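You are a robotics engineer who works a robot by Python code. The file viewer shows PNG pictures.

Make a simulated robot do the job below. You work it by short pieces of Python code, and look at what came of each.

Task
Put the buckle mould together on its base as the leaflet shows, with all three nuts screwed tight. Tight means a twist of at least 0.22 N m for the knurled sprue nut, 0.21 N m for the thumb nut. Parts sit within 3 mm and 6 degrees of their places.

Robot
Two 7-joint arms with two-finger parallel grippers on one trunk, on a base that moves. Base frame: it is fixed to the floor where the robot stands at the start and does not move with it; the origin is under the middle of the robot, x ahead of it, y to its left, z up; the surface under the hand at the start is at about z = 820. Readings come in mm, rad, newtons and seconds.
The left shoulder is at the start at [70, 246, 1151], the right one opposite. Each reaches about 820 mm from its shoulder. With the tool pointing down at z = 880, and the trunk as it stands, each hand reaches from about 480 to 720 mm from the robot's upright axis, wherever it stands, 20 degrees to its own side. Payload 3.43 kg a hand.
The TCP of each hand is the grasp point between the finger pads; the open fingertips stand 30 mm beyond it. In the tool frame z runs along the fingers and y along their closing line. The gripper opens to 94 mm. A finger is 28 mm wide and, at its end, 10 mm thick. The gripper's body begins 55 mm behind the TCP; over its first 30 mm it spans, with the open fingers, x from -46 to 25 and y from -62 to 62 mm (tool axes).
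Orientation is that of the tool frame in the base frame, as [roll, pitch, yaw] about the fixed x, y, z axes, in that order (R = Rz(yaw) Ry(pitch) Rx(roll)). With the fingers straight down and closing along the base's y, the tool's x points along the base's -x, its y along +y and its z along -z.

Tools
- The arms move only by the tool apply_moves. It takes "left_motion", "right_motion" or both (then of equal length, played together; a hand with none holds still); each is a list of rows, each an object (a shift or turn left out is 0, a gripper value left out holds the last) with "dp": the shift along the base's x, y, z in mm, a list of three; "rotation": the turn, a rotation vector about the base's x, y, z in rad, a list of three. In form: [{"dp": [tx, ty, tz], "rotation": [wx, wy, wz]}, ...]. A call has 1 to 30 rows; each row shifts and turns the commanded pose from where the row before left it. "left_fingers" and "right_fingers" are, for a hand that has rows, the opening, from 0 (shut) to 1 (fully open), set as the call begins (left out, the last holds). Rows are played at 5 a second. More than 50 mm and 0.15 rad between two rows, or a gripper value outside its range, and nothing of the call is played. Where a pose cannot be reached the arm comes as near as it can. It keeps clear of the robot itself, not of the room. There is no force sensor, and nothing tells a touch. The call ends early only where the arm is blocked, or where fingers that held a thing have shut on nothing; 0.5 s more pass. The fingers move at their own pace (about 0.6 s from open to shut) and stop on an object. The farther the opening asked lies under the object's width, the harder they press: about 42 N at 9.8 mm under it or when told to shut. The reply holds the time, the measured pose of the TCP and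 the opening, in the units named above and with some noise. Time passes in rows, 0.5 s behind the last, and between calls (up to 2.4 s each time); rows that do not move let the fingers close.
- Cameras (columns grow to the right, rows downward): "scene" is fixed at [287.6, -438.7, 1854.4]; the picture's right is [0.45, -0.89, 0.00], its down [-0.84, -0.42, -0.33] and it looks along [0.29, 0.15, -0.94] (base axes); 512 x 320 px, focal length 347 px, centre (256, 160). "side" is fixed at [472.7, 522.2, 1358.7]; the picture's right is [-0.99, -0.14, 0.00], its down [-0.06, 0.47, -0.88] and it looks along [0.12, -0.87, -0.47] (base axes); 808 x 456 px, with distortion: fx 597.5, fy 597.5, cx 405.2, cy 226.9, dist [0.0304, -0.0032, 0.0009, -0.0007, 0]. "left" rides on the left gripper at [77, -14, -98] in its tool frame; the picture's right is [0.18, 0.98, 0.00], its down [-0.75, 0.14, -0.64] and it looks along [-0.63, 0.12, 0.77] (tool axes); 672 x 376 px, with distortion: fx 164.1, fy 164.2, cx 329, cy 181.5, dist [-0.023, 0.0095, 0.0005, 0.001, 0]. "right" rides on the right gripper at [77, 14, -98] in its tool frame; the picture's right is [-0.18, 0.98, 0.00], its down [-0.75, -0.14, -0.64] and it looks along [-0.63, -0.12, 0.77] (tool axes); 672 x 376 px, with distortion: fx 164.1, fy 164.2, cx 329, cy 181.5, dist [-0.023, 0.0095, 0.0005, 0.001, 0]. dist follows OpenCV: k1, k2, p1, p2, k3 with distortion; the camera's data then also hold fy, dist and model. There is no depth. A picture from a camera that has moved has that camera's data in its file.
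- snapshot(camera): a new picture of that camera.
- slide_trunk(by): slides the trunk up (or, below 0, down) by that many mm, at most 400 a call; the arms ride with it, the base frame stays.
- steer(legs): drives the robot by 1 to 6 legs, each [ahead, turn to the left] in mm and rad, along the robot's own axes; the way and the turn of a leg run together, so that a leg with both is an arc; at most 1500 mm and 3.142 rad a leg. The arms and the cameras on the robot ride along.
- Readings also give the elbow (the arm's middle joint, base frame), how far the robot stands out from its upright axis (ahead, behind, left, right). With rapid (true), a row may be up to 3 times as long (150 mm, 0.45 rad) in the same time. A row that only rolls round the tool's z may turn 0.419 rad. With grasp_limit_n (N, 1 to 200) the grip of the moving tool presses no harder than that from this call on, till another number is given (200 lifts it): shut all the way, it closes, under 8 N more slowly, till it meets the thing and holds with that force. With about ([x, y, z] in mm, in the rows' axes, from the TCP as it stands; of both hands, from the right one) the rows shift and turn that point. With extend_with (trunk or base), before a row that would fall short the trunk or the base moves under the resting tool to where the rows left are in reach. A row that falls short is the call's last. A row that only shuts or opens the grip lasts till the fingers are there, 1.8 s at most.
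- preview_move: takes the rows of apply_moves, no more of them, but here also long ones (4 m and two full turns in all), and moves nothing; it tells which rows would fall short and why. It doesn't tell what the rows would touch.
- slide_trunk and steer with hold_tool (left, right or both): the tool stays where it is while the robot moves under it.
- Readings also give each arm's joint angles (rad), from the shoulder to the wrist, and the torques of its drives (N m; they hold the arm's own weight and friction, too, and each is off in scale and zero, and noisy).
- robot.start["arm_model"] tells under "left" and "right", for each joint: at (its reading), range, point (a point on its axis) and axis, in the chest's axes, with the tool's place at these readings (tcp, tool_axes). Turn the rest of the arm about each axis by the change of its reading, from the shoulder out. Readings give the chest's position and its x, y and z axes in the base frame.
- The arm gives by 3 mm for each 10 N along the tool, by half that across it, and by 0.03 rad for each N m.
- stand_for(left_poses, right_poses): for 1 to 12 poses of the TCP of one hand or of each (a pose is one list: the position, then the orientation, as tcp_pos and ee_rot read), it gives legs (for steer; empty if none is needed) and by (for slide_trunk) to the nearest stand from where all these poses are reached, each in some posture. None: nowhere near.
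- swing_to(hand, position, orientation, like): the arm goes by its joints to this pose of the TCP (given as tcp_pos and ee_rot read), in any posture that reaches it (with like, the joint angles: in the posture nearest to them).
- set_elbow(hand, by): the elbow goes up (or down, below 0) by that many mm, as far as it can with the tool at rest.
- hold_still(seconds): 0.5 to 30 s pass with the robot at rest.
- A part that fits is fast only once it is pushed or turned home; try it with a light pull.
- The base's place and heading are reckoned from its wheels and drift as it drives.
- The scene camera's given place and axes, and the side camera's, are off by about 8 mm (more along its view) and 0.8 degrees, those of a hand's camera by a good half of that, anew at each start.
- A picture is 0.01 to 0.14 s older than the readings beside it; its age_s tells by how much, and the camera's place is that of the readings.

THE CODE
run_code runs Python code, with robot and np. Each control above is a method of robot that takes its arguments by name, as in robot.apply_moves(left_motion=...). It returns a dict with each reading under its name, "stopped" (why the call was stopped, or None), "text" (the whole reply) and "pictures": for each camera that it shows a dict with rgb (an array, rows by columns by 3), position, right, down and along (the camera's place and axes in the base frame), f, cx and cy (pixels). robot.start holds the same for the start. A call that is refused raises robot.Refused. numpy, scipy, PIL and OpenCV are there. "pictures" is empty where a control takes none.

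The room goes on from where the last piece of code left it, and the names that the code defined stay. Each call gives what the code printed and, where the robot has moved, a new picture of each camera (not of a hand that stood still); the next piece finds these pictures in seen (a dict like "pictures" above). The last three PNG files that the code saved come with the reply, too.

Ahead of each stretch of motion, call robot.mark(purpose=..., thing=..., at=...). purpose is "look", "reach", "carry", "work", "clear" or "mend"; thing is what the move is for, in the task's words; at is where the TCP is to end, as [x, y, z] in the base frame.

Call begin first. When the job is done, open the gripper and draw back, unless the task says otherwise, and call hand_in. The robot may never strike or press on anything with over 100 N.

Request:
begin()

```text
The code runs in /workdir/runs/start0.
time_s: 0.0
left_tcp_pos: [420.1, -62.3, 1104.2]
left_ee_rot: [3.142, 0.002, -3.138]
left_width: 94.1
left_joint angles: [2.232, 0.119, 1.29, 1.555, 1.71, 1.717, -2.375]
left_joint torques: [13.3, 4.45, 6.89, -3.96, 0.17, -0.01, 0.01]
left_elbow: [303.9, 252.7, 1323.0]
right_tcp_pos: [362.3, -482.1, 1132.2]
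right_ee_rot: [3.14, 0.002, -3.142]
right_width: 93.9
right_joint angles: [2.96, -0.054, -0.766, 1.899, 0.564, -1.361, -0.442]
right_joint torques: [8.6, -7.4, -0.78, -5.04, 0.02, 0.02, 0.11]
right_elbow: [142.5, -248.2, 1431.2]
trunk travel left (down, up): [-731.0, 109.0]
robot x, y, heading: [0.9, -0.6, -0.005]
stands out: [480.0, 272.0, 316.0, 544.0]
chest position: [-1.2, 0.2, 1150.4]
chest axes: [[1.0, 0.0, -0.0001], [0.0, 1.0, 0.0001], [0.0001, -0.0001, 1.0]]
at 0 s; pictures: scene, right, left, side
```

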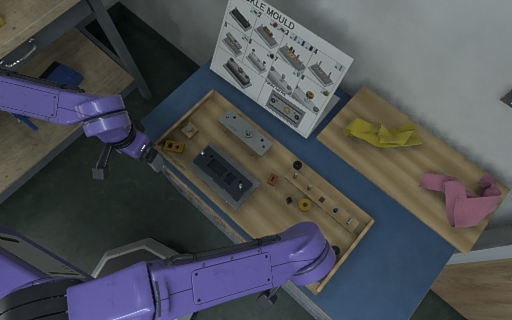

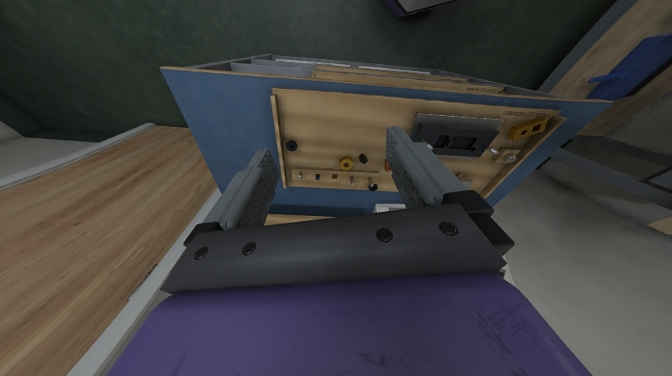

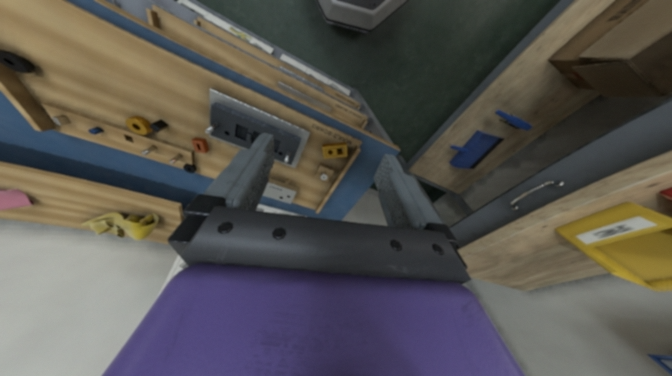

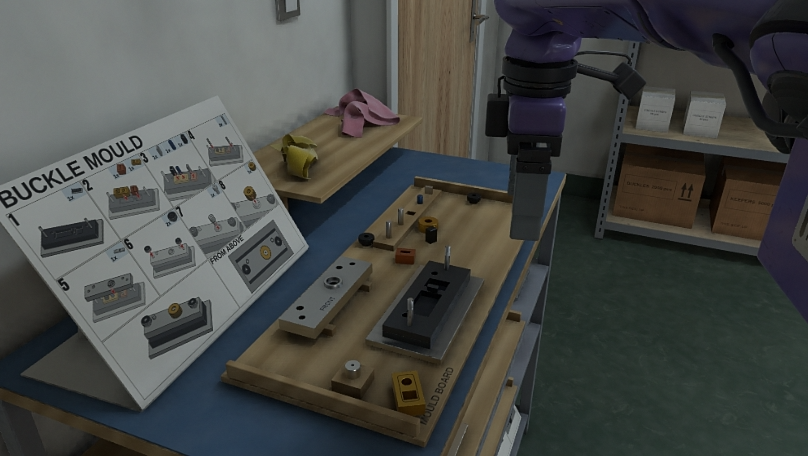

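```python
from PIL import Image
import cv2, os
print(robot.start.keys())
P=robot.start['pictures']
for k,v in P.items():
    print(k,{a:(b if a!='rgb' else b.shape) for a,b in v.items()})
def crop(rgb,box,s,name):
    im=Image.fromarray(rgb).crop(box)
    im=im.resize((int(im.width*s),int(im.height*s)),Image.LANCZOS); im.save(name)
crop(P['side']['rgb'],(0,90,320,420),4,'a.png')
crop(P['side']['rgb'],(210,160,540,456),4,'b.png')
crop(P['scene']['rgb'],(140,0,390,300),5,'c.png')
print(robot.start['arm_model'])
print(os.getcwd(), os.listdir('.'))
```

```text
dict_keys(['stopped', 'text', 'time_s', 'left_tcp_pos', 'left_ee_rot', 'left_width', 'left_joint angles', 'left_joint torques', 'left_elbow', 'right_tcp_pos', 'right_ee_rot', 'right_width', 'right_joint angles', 'right_joint torques', 'right_elbow', 'trunk travel left (down, up)', 'robot x, y, heading', 'stands out', 'chest position', 'chest axes', 'pictures', 'arm_model'])
scene {'position': array([ 287.6, -438.7, 1854.4]), 'right': array([ 0.45 , -0.893,  0.   ]), 'down': array([-0.8434, -0.425 , -0.3286]), 'along': array([ 0.2935,  0.1479, -0.9445]), 'f': 347.0, 'cx': 256.0, 'cy': 160.0, 'age_s': 0.1, 'rgb': (320, 512, 3)}
right {'position': array([ 284.7, -467.8, 1230.3]), 'right': array([ 1.839e-01,  9.829e-01, -1.000e-04]), 'down': array([ 0.7531, -0.1408,  0.6426]), 'along': array([ 0.6316, -0.1183, -0.7662]), 'f': 164.1, 'cx': 329.0, 'cy': 181.5, 'fy': 164.2, 'dist': array([-0.023 ,  0.0095,  0.0005,  0.001 ,  0.    ]), 'model': 'radial', 'age_s': 0.088, 'rgb': (376, 672, 3)}
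left {'position': array([ 343.8,  -76.2, 1202.7]), 'right': array([-0.1854,  0.9826,  0.    ]), 'down': array([0.7526, 0.1421, 0.643 ]), 'along': array([ 0.6319,  0.1192, -0.7659]), 'f': 164.1, 'cx': 329.0, 'cy': 181.5, 'fy': 164.2, 'dist': array([-0.023 ,  0.0095,  0.0005,  0.001 ,  0.    ]), 'model': 'radial', 'age_s': 0.103, 'rgb': (376, 672, 3)}
side {'position': array([ 472.7,  522.2, 1358.7]), 'right': array([-0.9908, -0.1353,  0.    ]), 'down': array([-0.0641,  0.4692, -0.8808]), 'along': array([ 0.1191, -0.8727, -0.4735]), 'f': 597.5, 'cx': 405.2, 'cy': 226.9, 'fy': 597.5, 'dist': array([ 0.0304, -0.0032,  0.0009, -0.0007,  0.    ]), 'model': 'radial', 'age_s': 0.081, 'rgb': (456, 808, 3)}
{'left': {'at': [2.2314, 0.11956, 1.28893, 1.55456, 1.71007, 1.71793, -2.37469], 'range': [[-1.15192, 2.96706], [-0.40143, 2.56563], [-2.56563, 2.56563], [0.03491, 2.51327], [-2.86234, 2.86234], [-2.86234, 2.86234], [-3.00197, 3.00197]], 'point': [[69.9, 177.2, 0.1], [69.9, 246.4, 0.0], [138.0, 256.8, 53.0], [304.6, 252.7, 172.0], [357.0, 154.8, 175.3], [419.3, -61.6, 143.6], [419.3, -61.6, 88.6]], 'axis': [[0.0, -1.0, 0.0001], [-0.6137, 0.0001, 0.7895], [-0.7839, -0.1193, -0.6093], [0.5633, 0.276, -0.7788], [-0.2737, 0.9517, 0.1392], [0.5994, 0.6248, 0.5005], [-0.0012, 0.0007, 1.0]], 'slides': [False, False, False, False, False, False, False], 'tcp': [419.5, -61.7, -46.4], 'tool_axes': [[-1.0, -0.0016, -0.0012], [-0.0016, 1.0, -0.0007], [0.0012, -0.0007, -1.0]]}, 'right': {'at': [2.96008, -0.05323, -0.7655, 1.89962, 0.56392, -1.36118, -0.44157], 'range': [[-1.15192, 2.96706], [-0.40143, 2.56563], [-2.56563, 2.56563], [0.03491, 2.51327], [-2.86234, 2.86234], [-2.86234, 2.86234], [-3.00197, 3.00197]], 'point': [[69.9, -176.9, 0.1], [69.9, -246.1, 0.1], [85.5, -241.5, 85.4], [143.3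, -251.2, 281.7], [221.5, -328.2, 265.0], [362.3, -481.1, 172.7], [362.3, -481.1, 117.7]], 'axis': [[0.0, -1.0, 0.0001], [0.9836, 0.0, -0.1804], [0.1802, 0.0534, 0.9822], [0.6746, 0.72, -0.1629], [0.6193, -0.6721, -0.4058], [-0.3699, -0.7831, -0.5], [0.0002, -0.0003, -1.0]], 'slides': [False, False, False, False, False, False, False], 'tcp': [362.3, -481.2, -17.3], 'tool_axes': [[-1.0, 0.0, -0.0002], [0.0, 1.0, -0.0003], [0.0002, -0.0003, -1.0]]}}
/workdir/runs/start0 ['now.json', '.link', '.new', 'a.png', '.mark', 'c.png', '.shown', 'printed.txt', 'pics', 'b.png']
at 0 s; pictures: a.png, b.png, c.png
```

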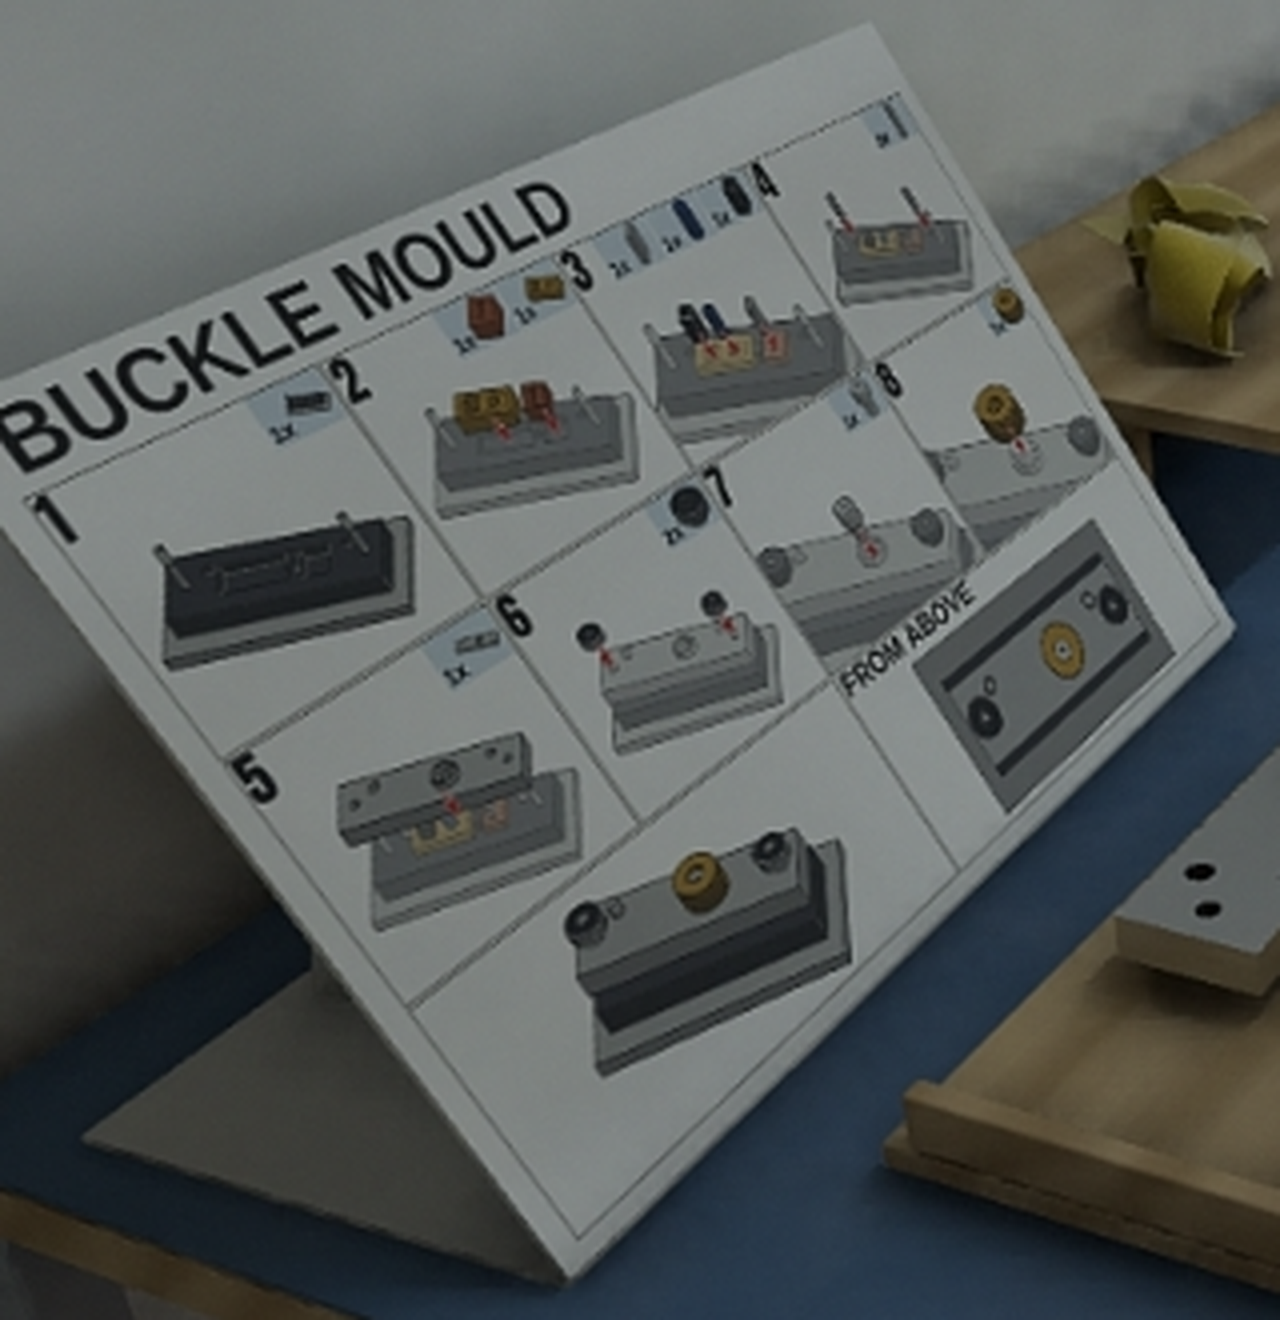

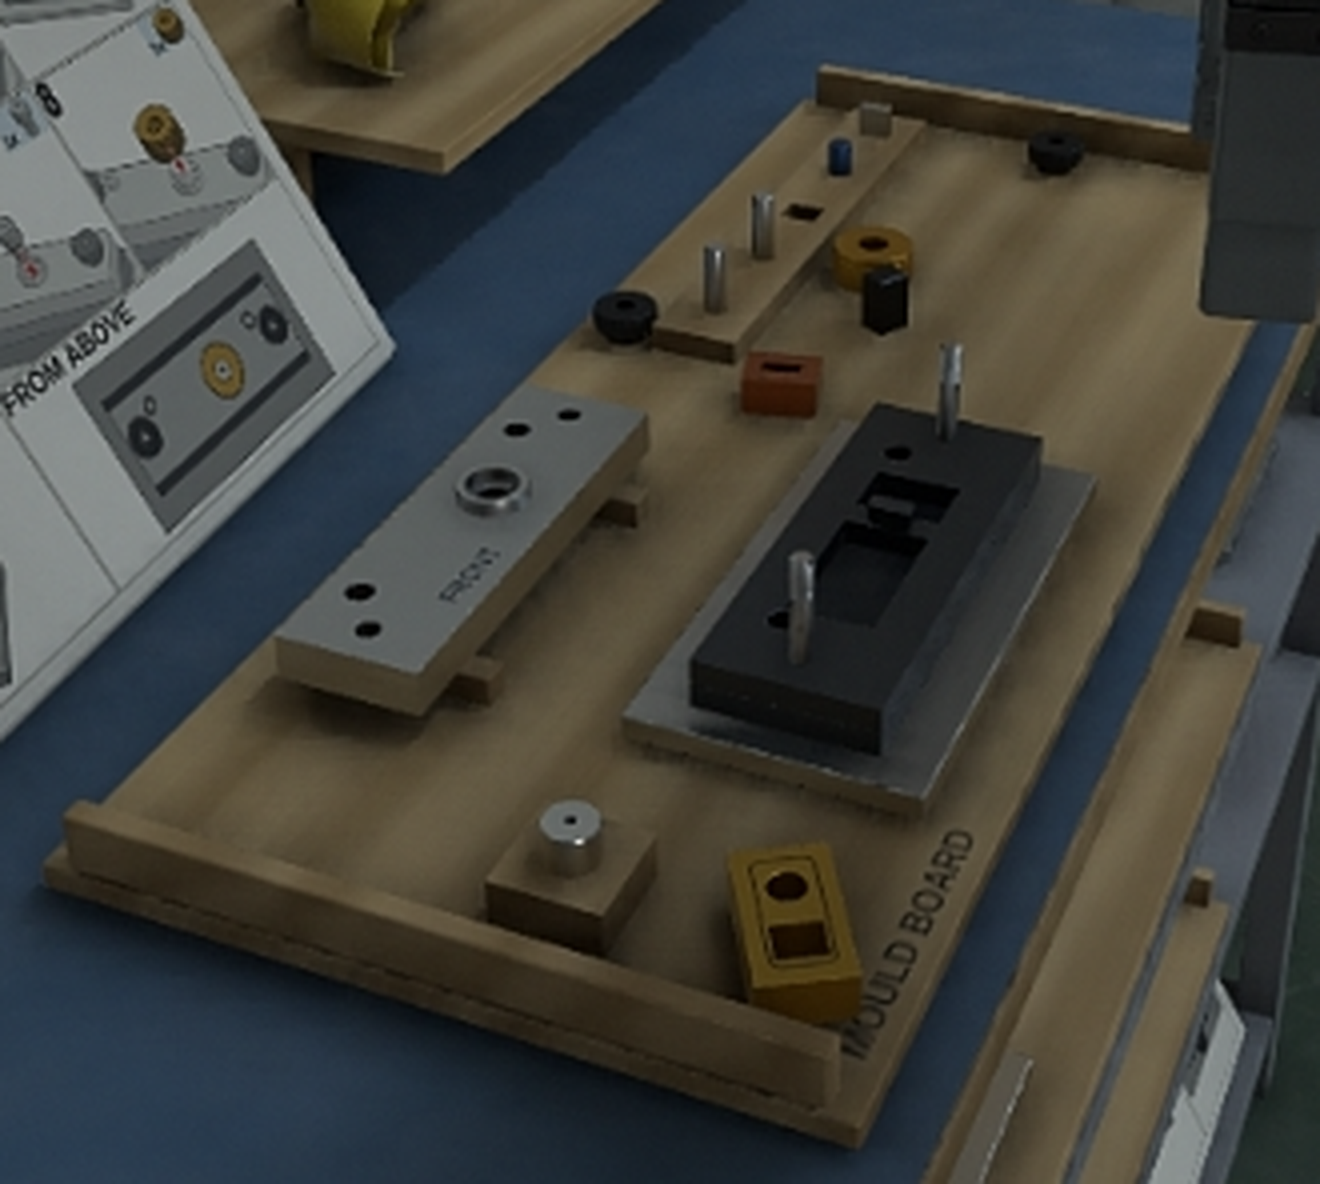

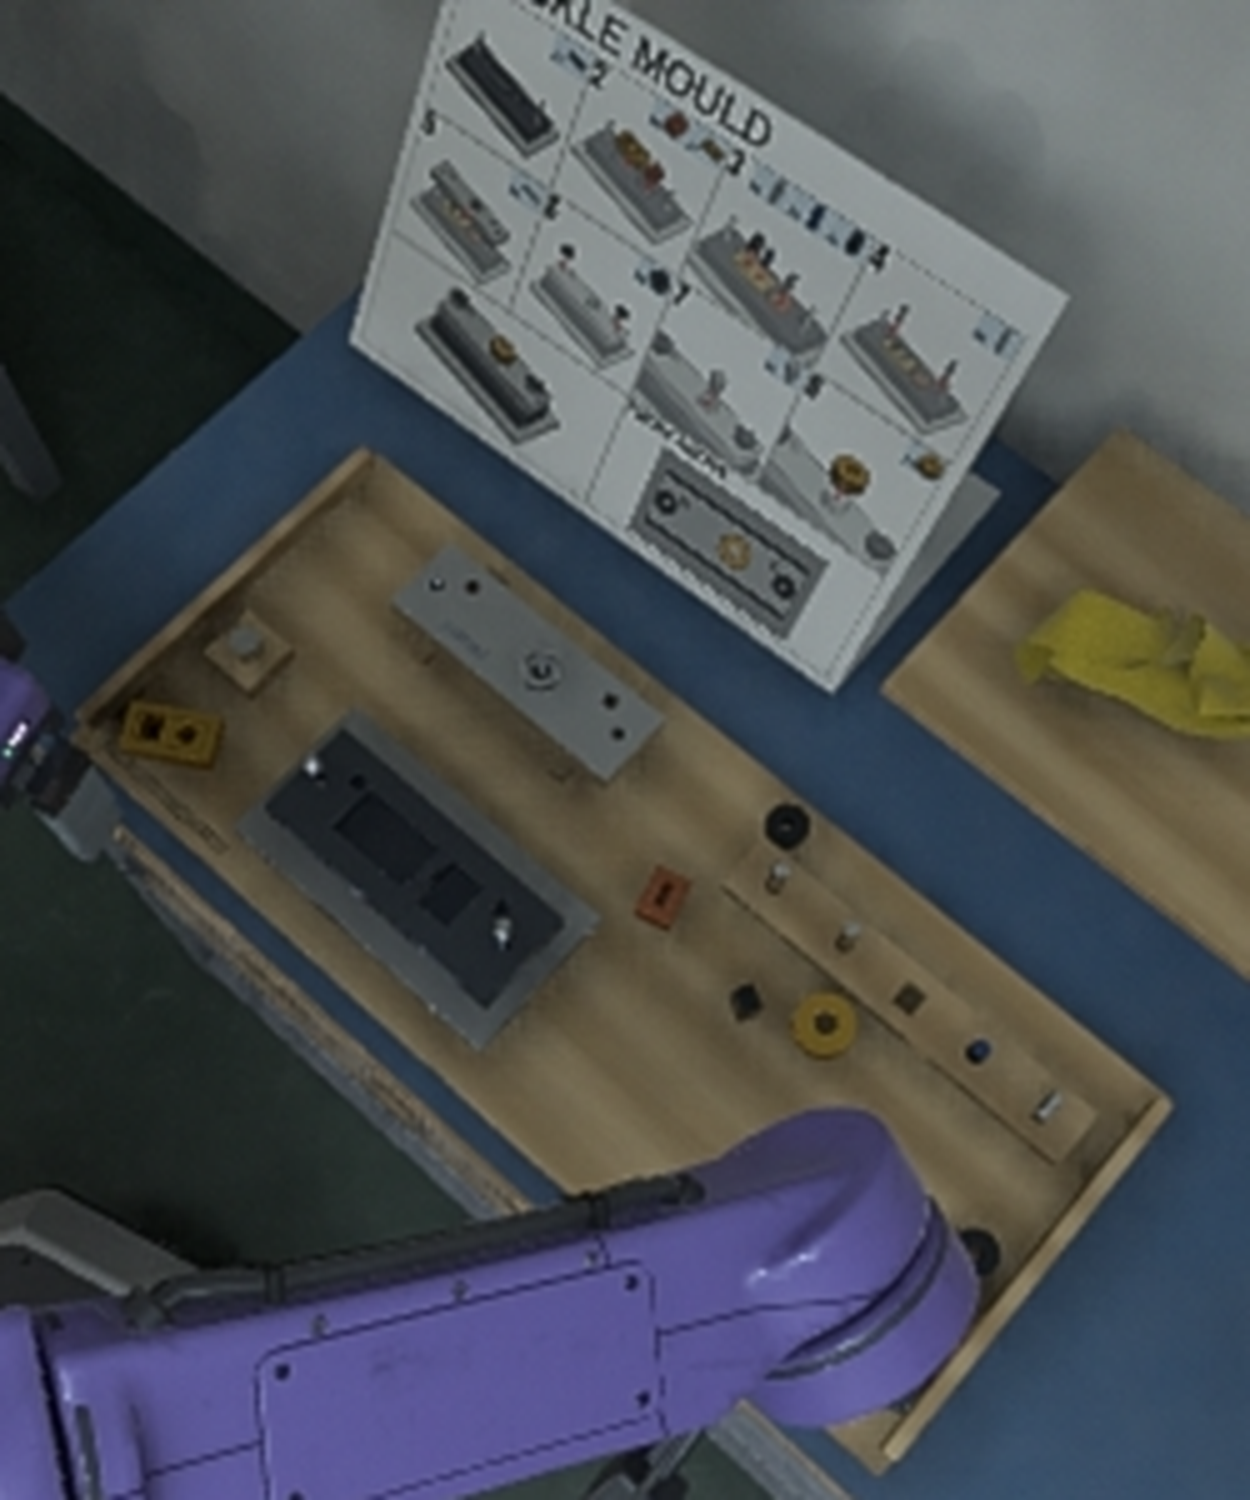

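```python
import time
def avg(cam,n=8):
    acc=[];pics=[]
    for i in range(n):
        r=robot.snapshot(camera=cam); p=r['pictures'][cam]; acc.append(p['rgb'].astype(np.float32)); pics.append(p)
    q=dict(pics[-1]); q['f32']=np.mean(acc,0); q['rgb']=np.clip(q['f32']+.5,0,255).astype(np.uint8)
    for k in ['position','right','down','along']:
        q[k]=np.mean([p[k] for p in pics],0)
    q['std']=np.std(acc,0).mean()
    q['r']=r
    return q
t=time.time()
A0={c:avg(c,10) for c in ['side','scene','left','right']}
print(time.time()-t,[A0[c]['std'] for c in A0]); print(A0['right']['r']['text'])
def gam(f,g=0.7,gain=1.0):
    return np.clip(255*(np.clip(f*gain,0,255)/255.)**g,0,255).astype(np.uint8)
src=np.float32([[-22,192],[218,95.5],[309,247],[142,410]])
# corners of the leaflet frame
src=np.float32([[6,214],[224,113],[305.5,245.5],[144.5,399.5]])
dst=np.float32([[50,100],[1550,100],[1550,1050],[50,1050]])
H=cv2.getPerspectiveTransform(src,dst)
Image.fromarray(gam(cv2.warpPerspective(A0['side']['f32'],H,(1600,1100),flags=cv2.INTER_CUBIC),0.9,1.8)).save('a.png')
crop(gam(A0['side']['f32'],0.7,1.4),(330,170,510,300),8,'b.png')
crop(gam(A0['side']['f32'],0.7,1.4),(320,240,500,430),7,'c.png')
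```

```text
12.935788631439209 [np.float32(0.706194), np.float32(0.70603114), np.float32(3.7058024), np.float32(3.0420754)]
taken
at 0 s; pictures: a.png, b.png, c.png
```

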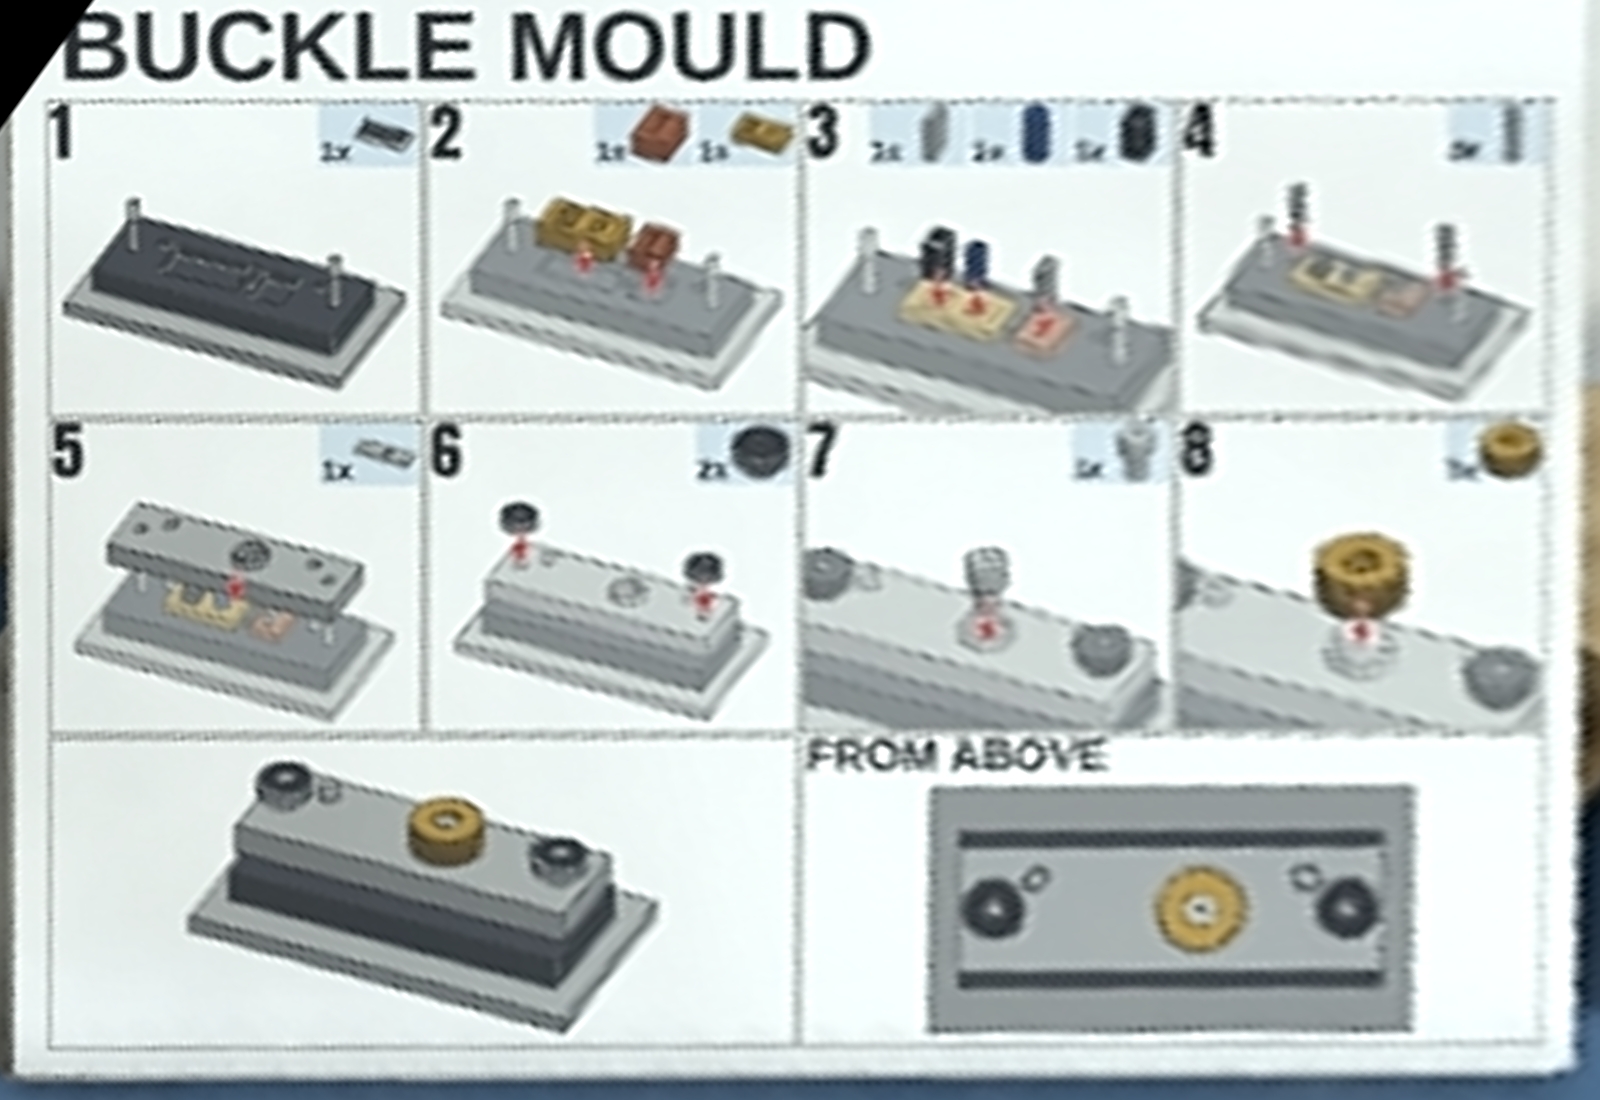

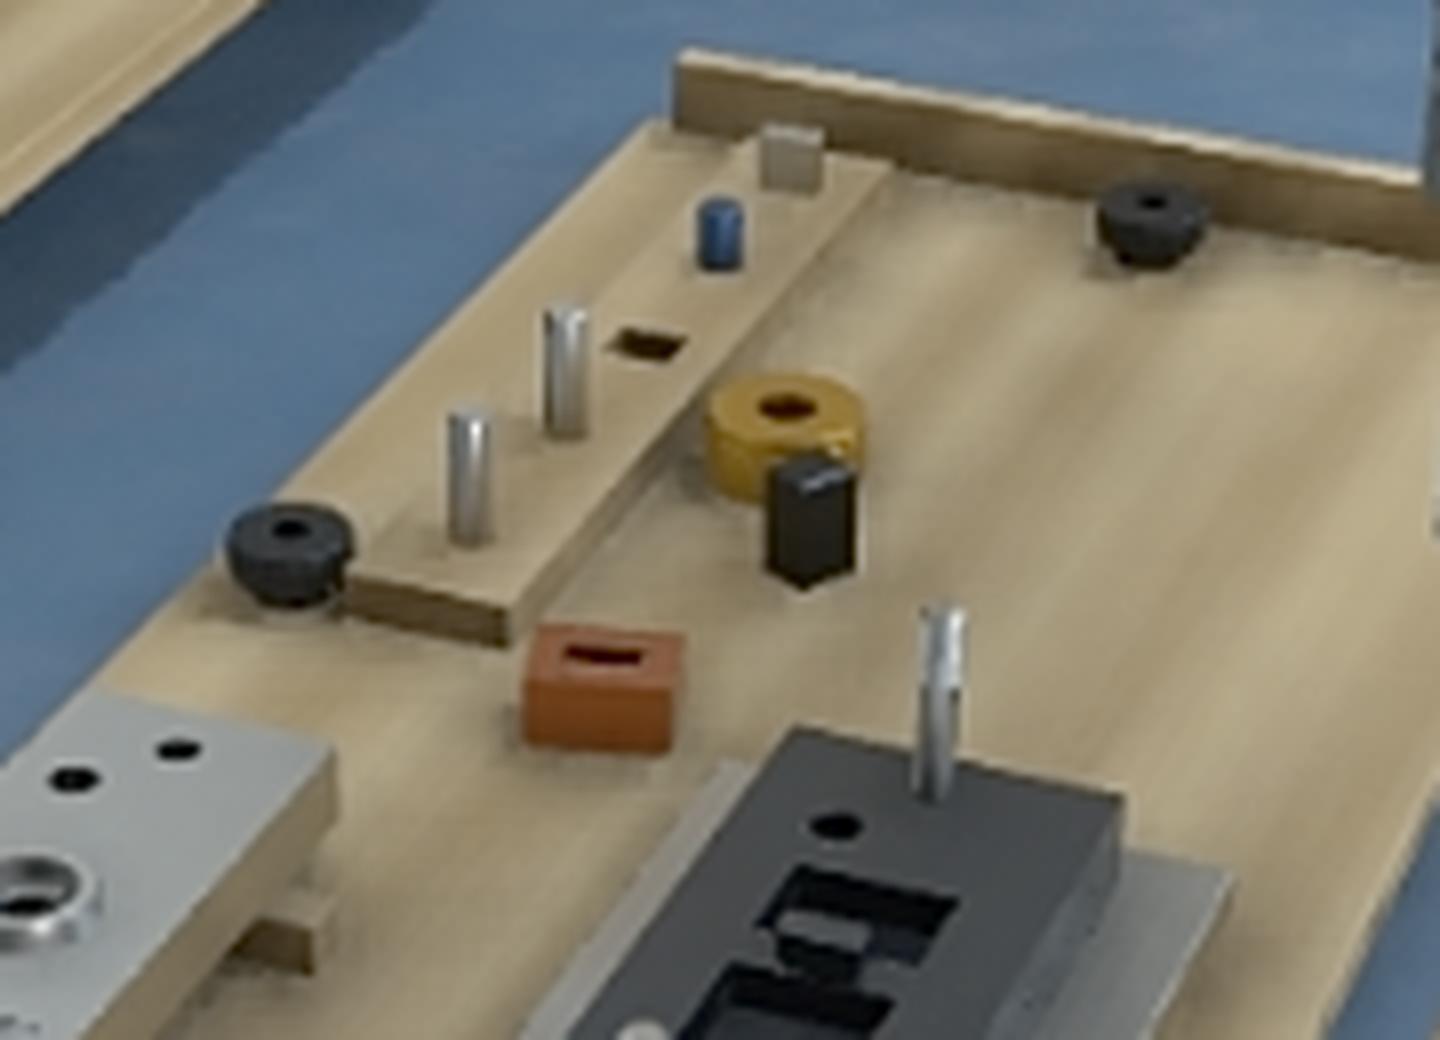

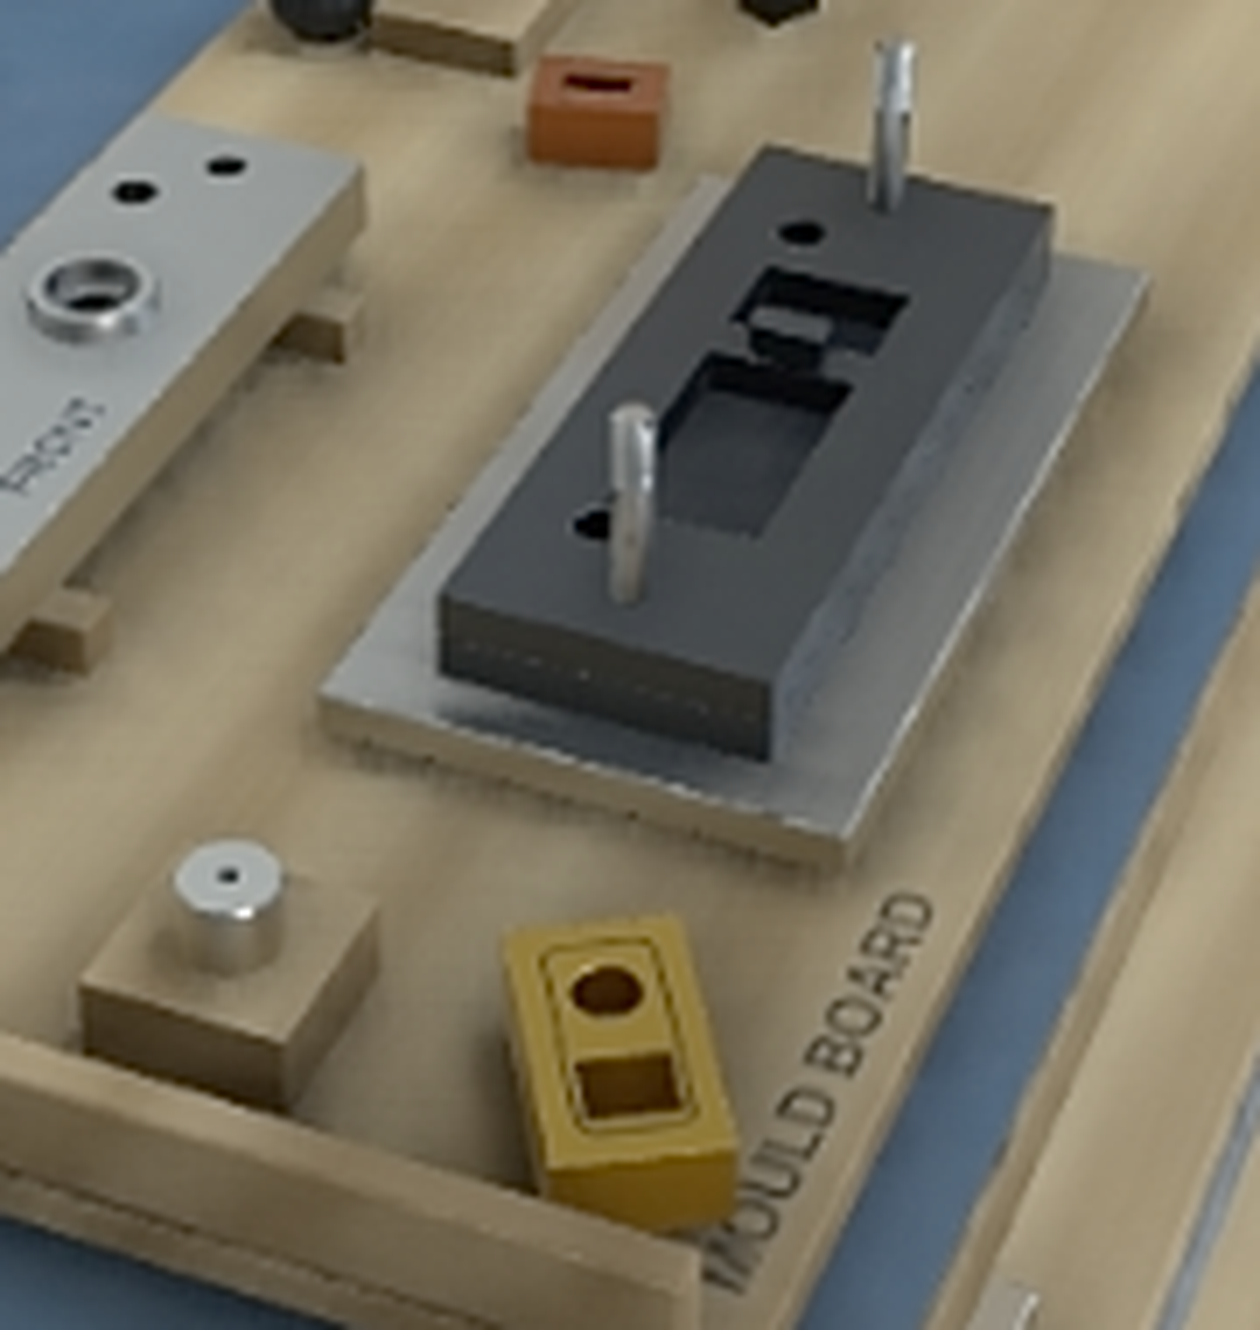

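```python
from PIL import ImageDraw
def zoom(p,box,s,name,g=0.7,gain=1.3,grid=10,marks=None,lines=None):
    f=p['f32'] if 'f32' in p else p['rgb'].astype(np.float32)
    x0,y0,x1,y1=[int(b) for b in box]
    M=np.float32([[s,0,-s*x0+ s*0.5-0.5],[0,s,-s*y0+s*0.5-0.5]])
    big=cv2.warpAffine(f,M,(int((x1-x0)*s),int((y1-y0)*s)),flags=cv2.INTER_CUBIC)
    im=Image.fromarray(gam(big,g,gain)); d=ImageDraw.Draw(im)
    T=lambda u,v:((u-x0+0.5)*s-0.5,(v-y0+0.5)*s-0.5)
    if grid:
        for x in range(-(-x0//grid)*grid,x1,grid):
            X=T(x,0)[0]; d.line([(X,0),(X,8)],fill=(255,255,0)); d.text((X+2,8),str(x),fill=(255,255,0))
        for y in range(-(-y0//grid)*grid,y1,grid):
            Y=T(0,y)[1]; d.line([(0,Y),(8,Y)],fill=(255,255,0)); d.text((10,Y-5),str(y),fill=(255,255,0))
    if lines is not None:
        for L in lines:
            col=(0,255,0)
            if isinstance(L,tuple): L,col=L
            d.line([T(*q) for q in L],fill=col,width=1)
    if marks is not None:
        for k,(u,v) in (marks.items() if isinstance(marks,dict) else enumerate(marks)):
            X,Y=T(u,v); d.line([(X-5,Y),(X+5,Y)],fill=(255,0,0)); d.line([(X,Y-5),(X,Y+5)],fill=(255,0,0)); d.text((X+4,Y+3),str(k),fill=(255,80,255))
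    if name: im.save(name)
    return im
zoom(A0['right'],(270,80,430,210),9,'a.png')
zoom(A0['right'],(400,90,570,210),9,'b.png')
zoom(A0['left'],(170,70,380,220),7,'c.png')
```

```text
at 0 s; pictures: a.png, b.png, c.png
```

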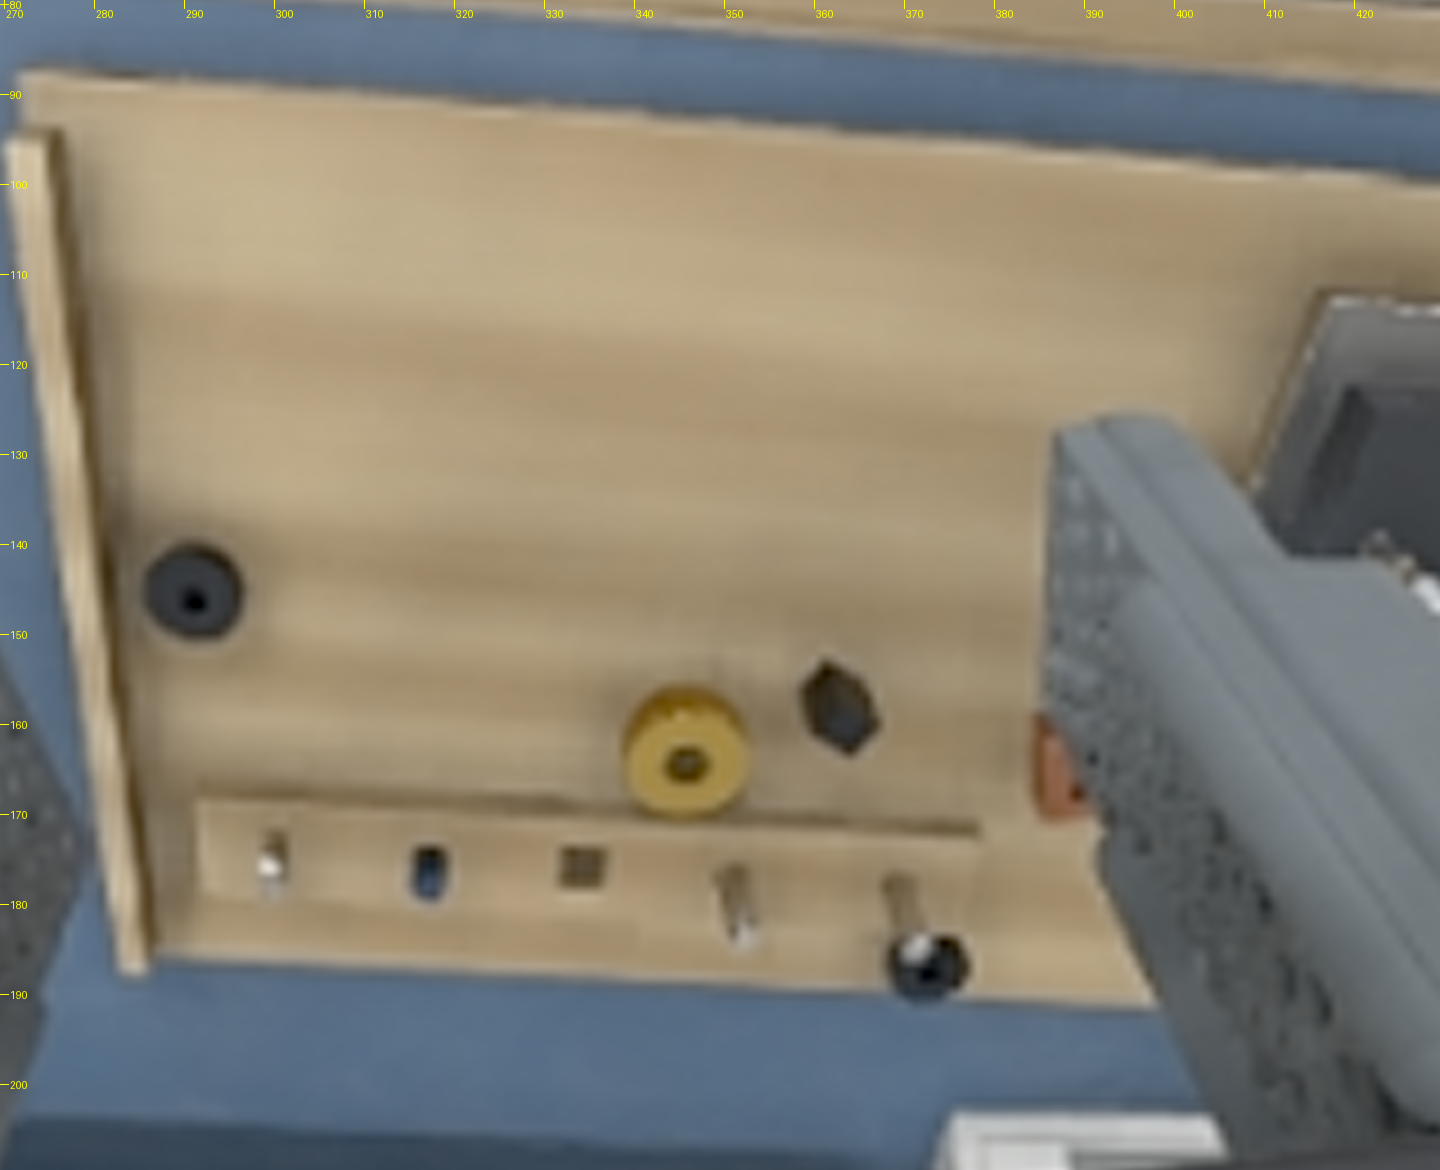

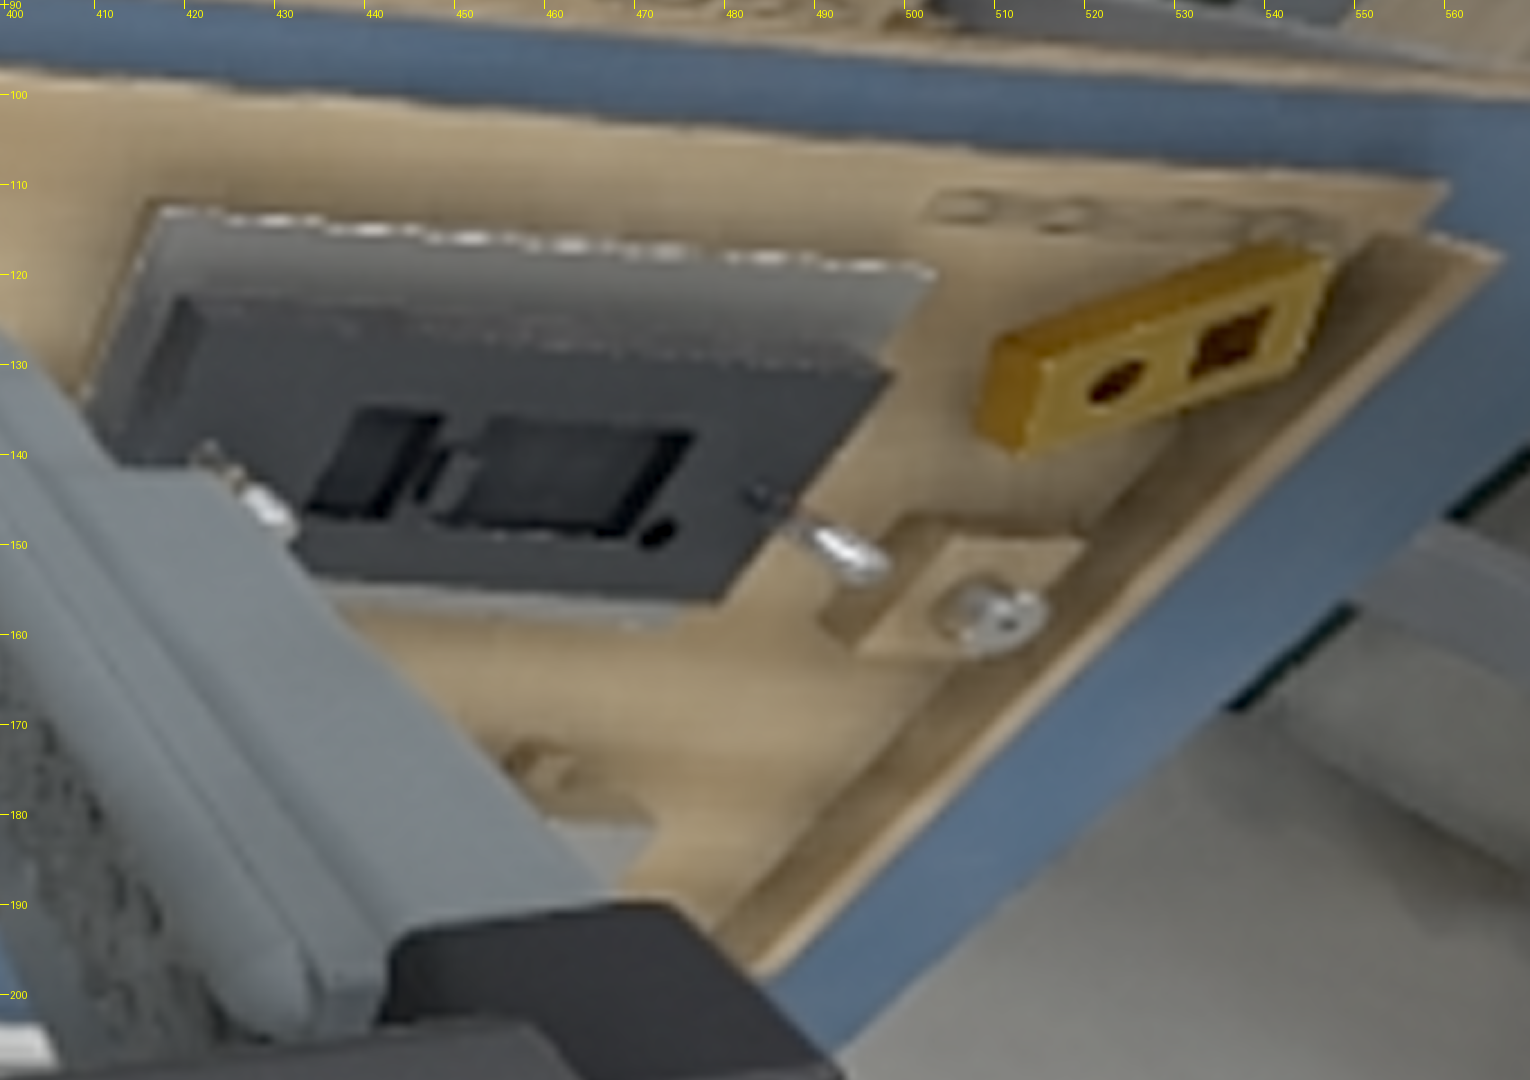

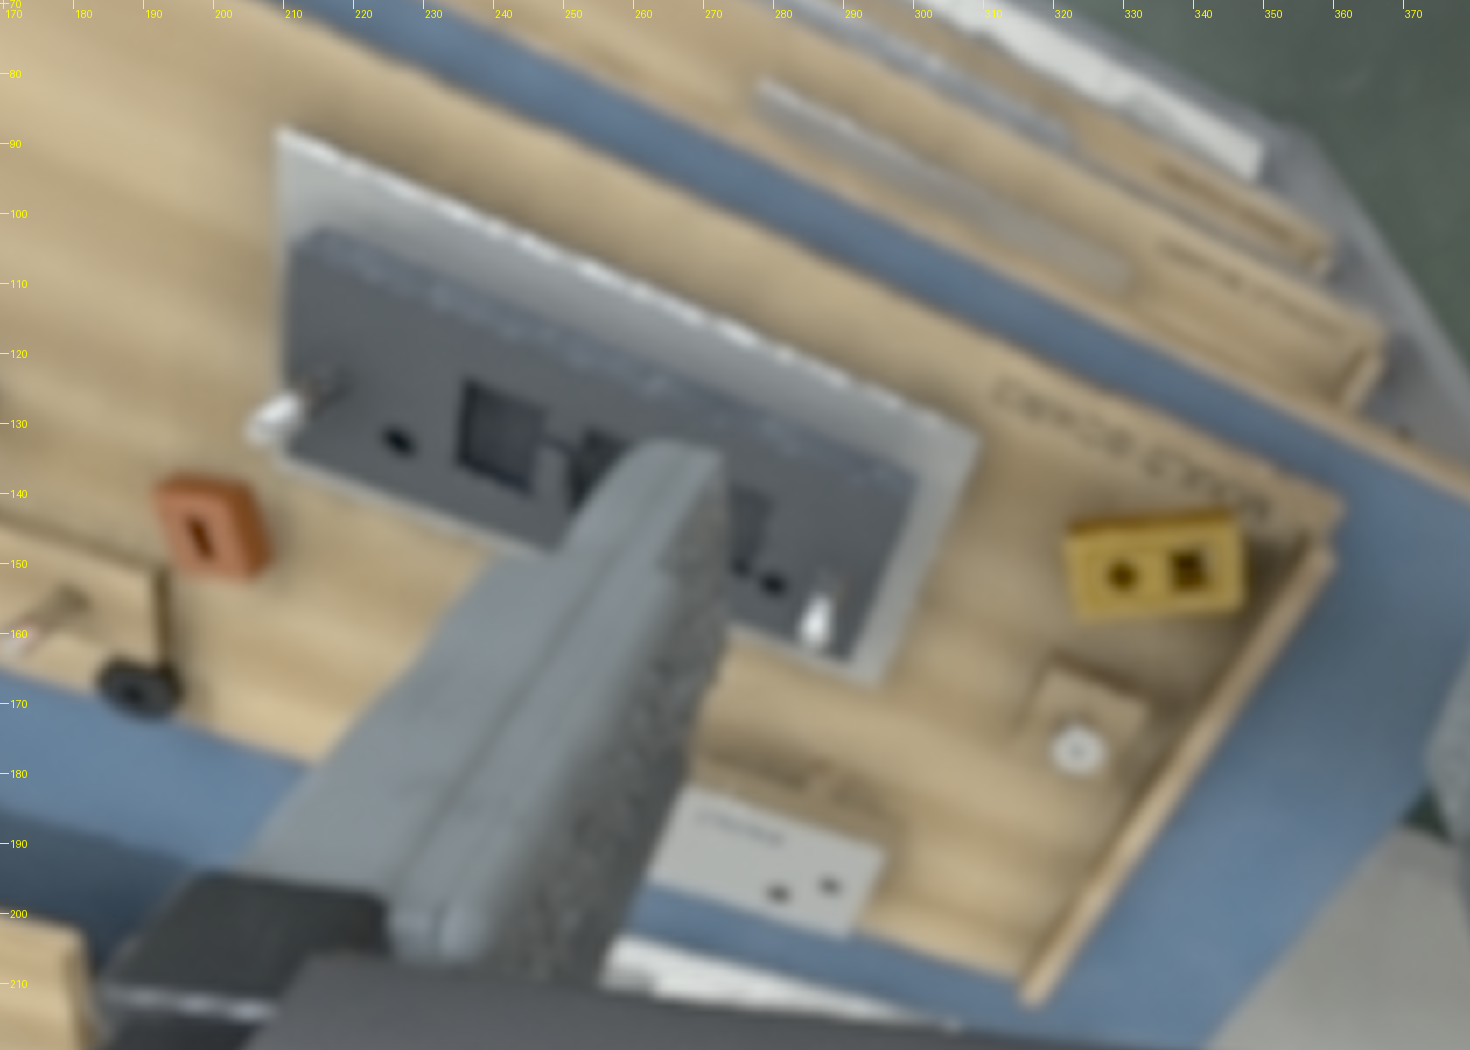

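```python
zoom(A0['side'],(340,170,500,300),9,'a.png')
zoom(A0['side'],(270,250,490,450),7,'b.png')
zoom(A0['scene'],(145,85,380,300),7,'c.png')
```

```text
at 0 s; pictures: a.png, b.png, c.png
```

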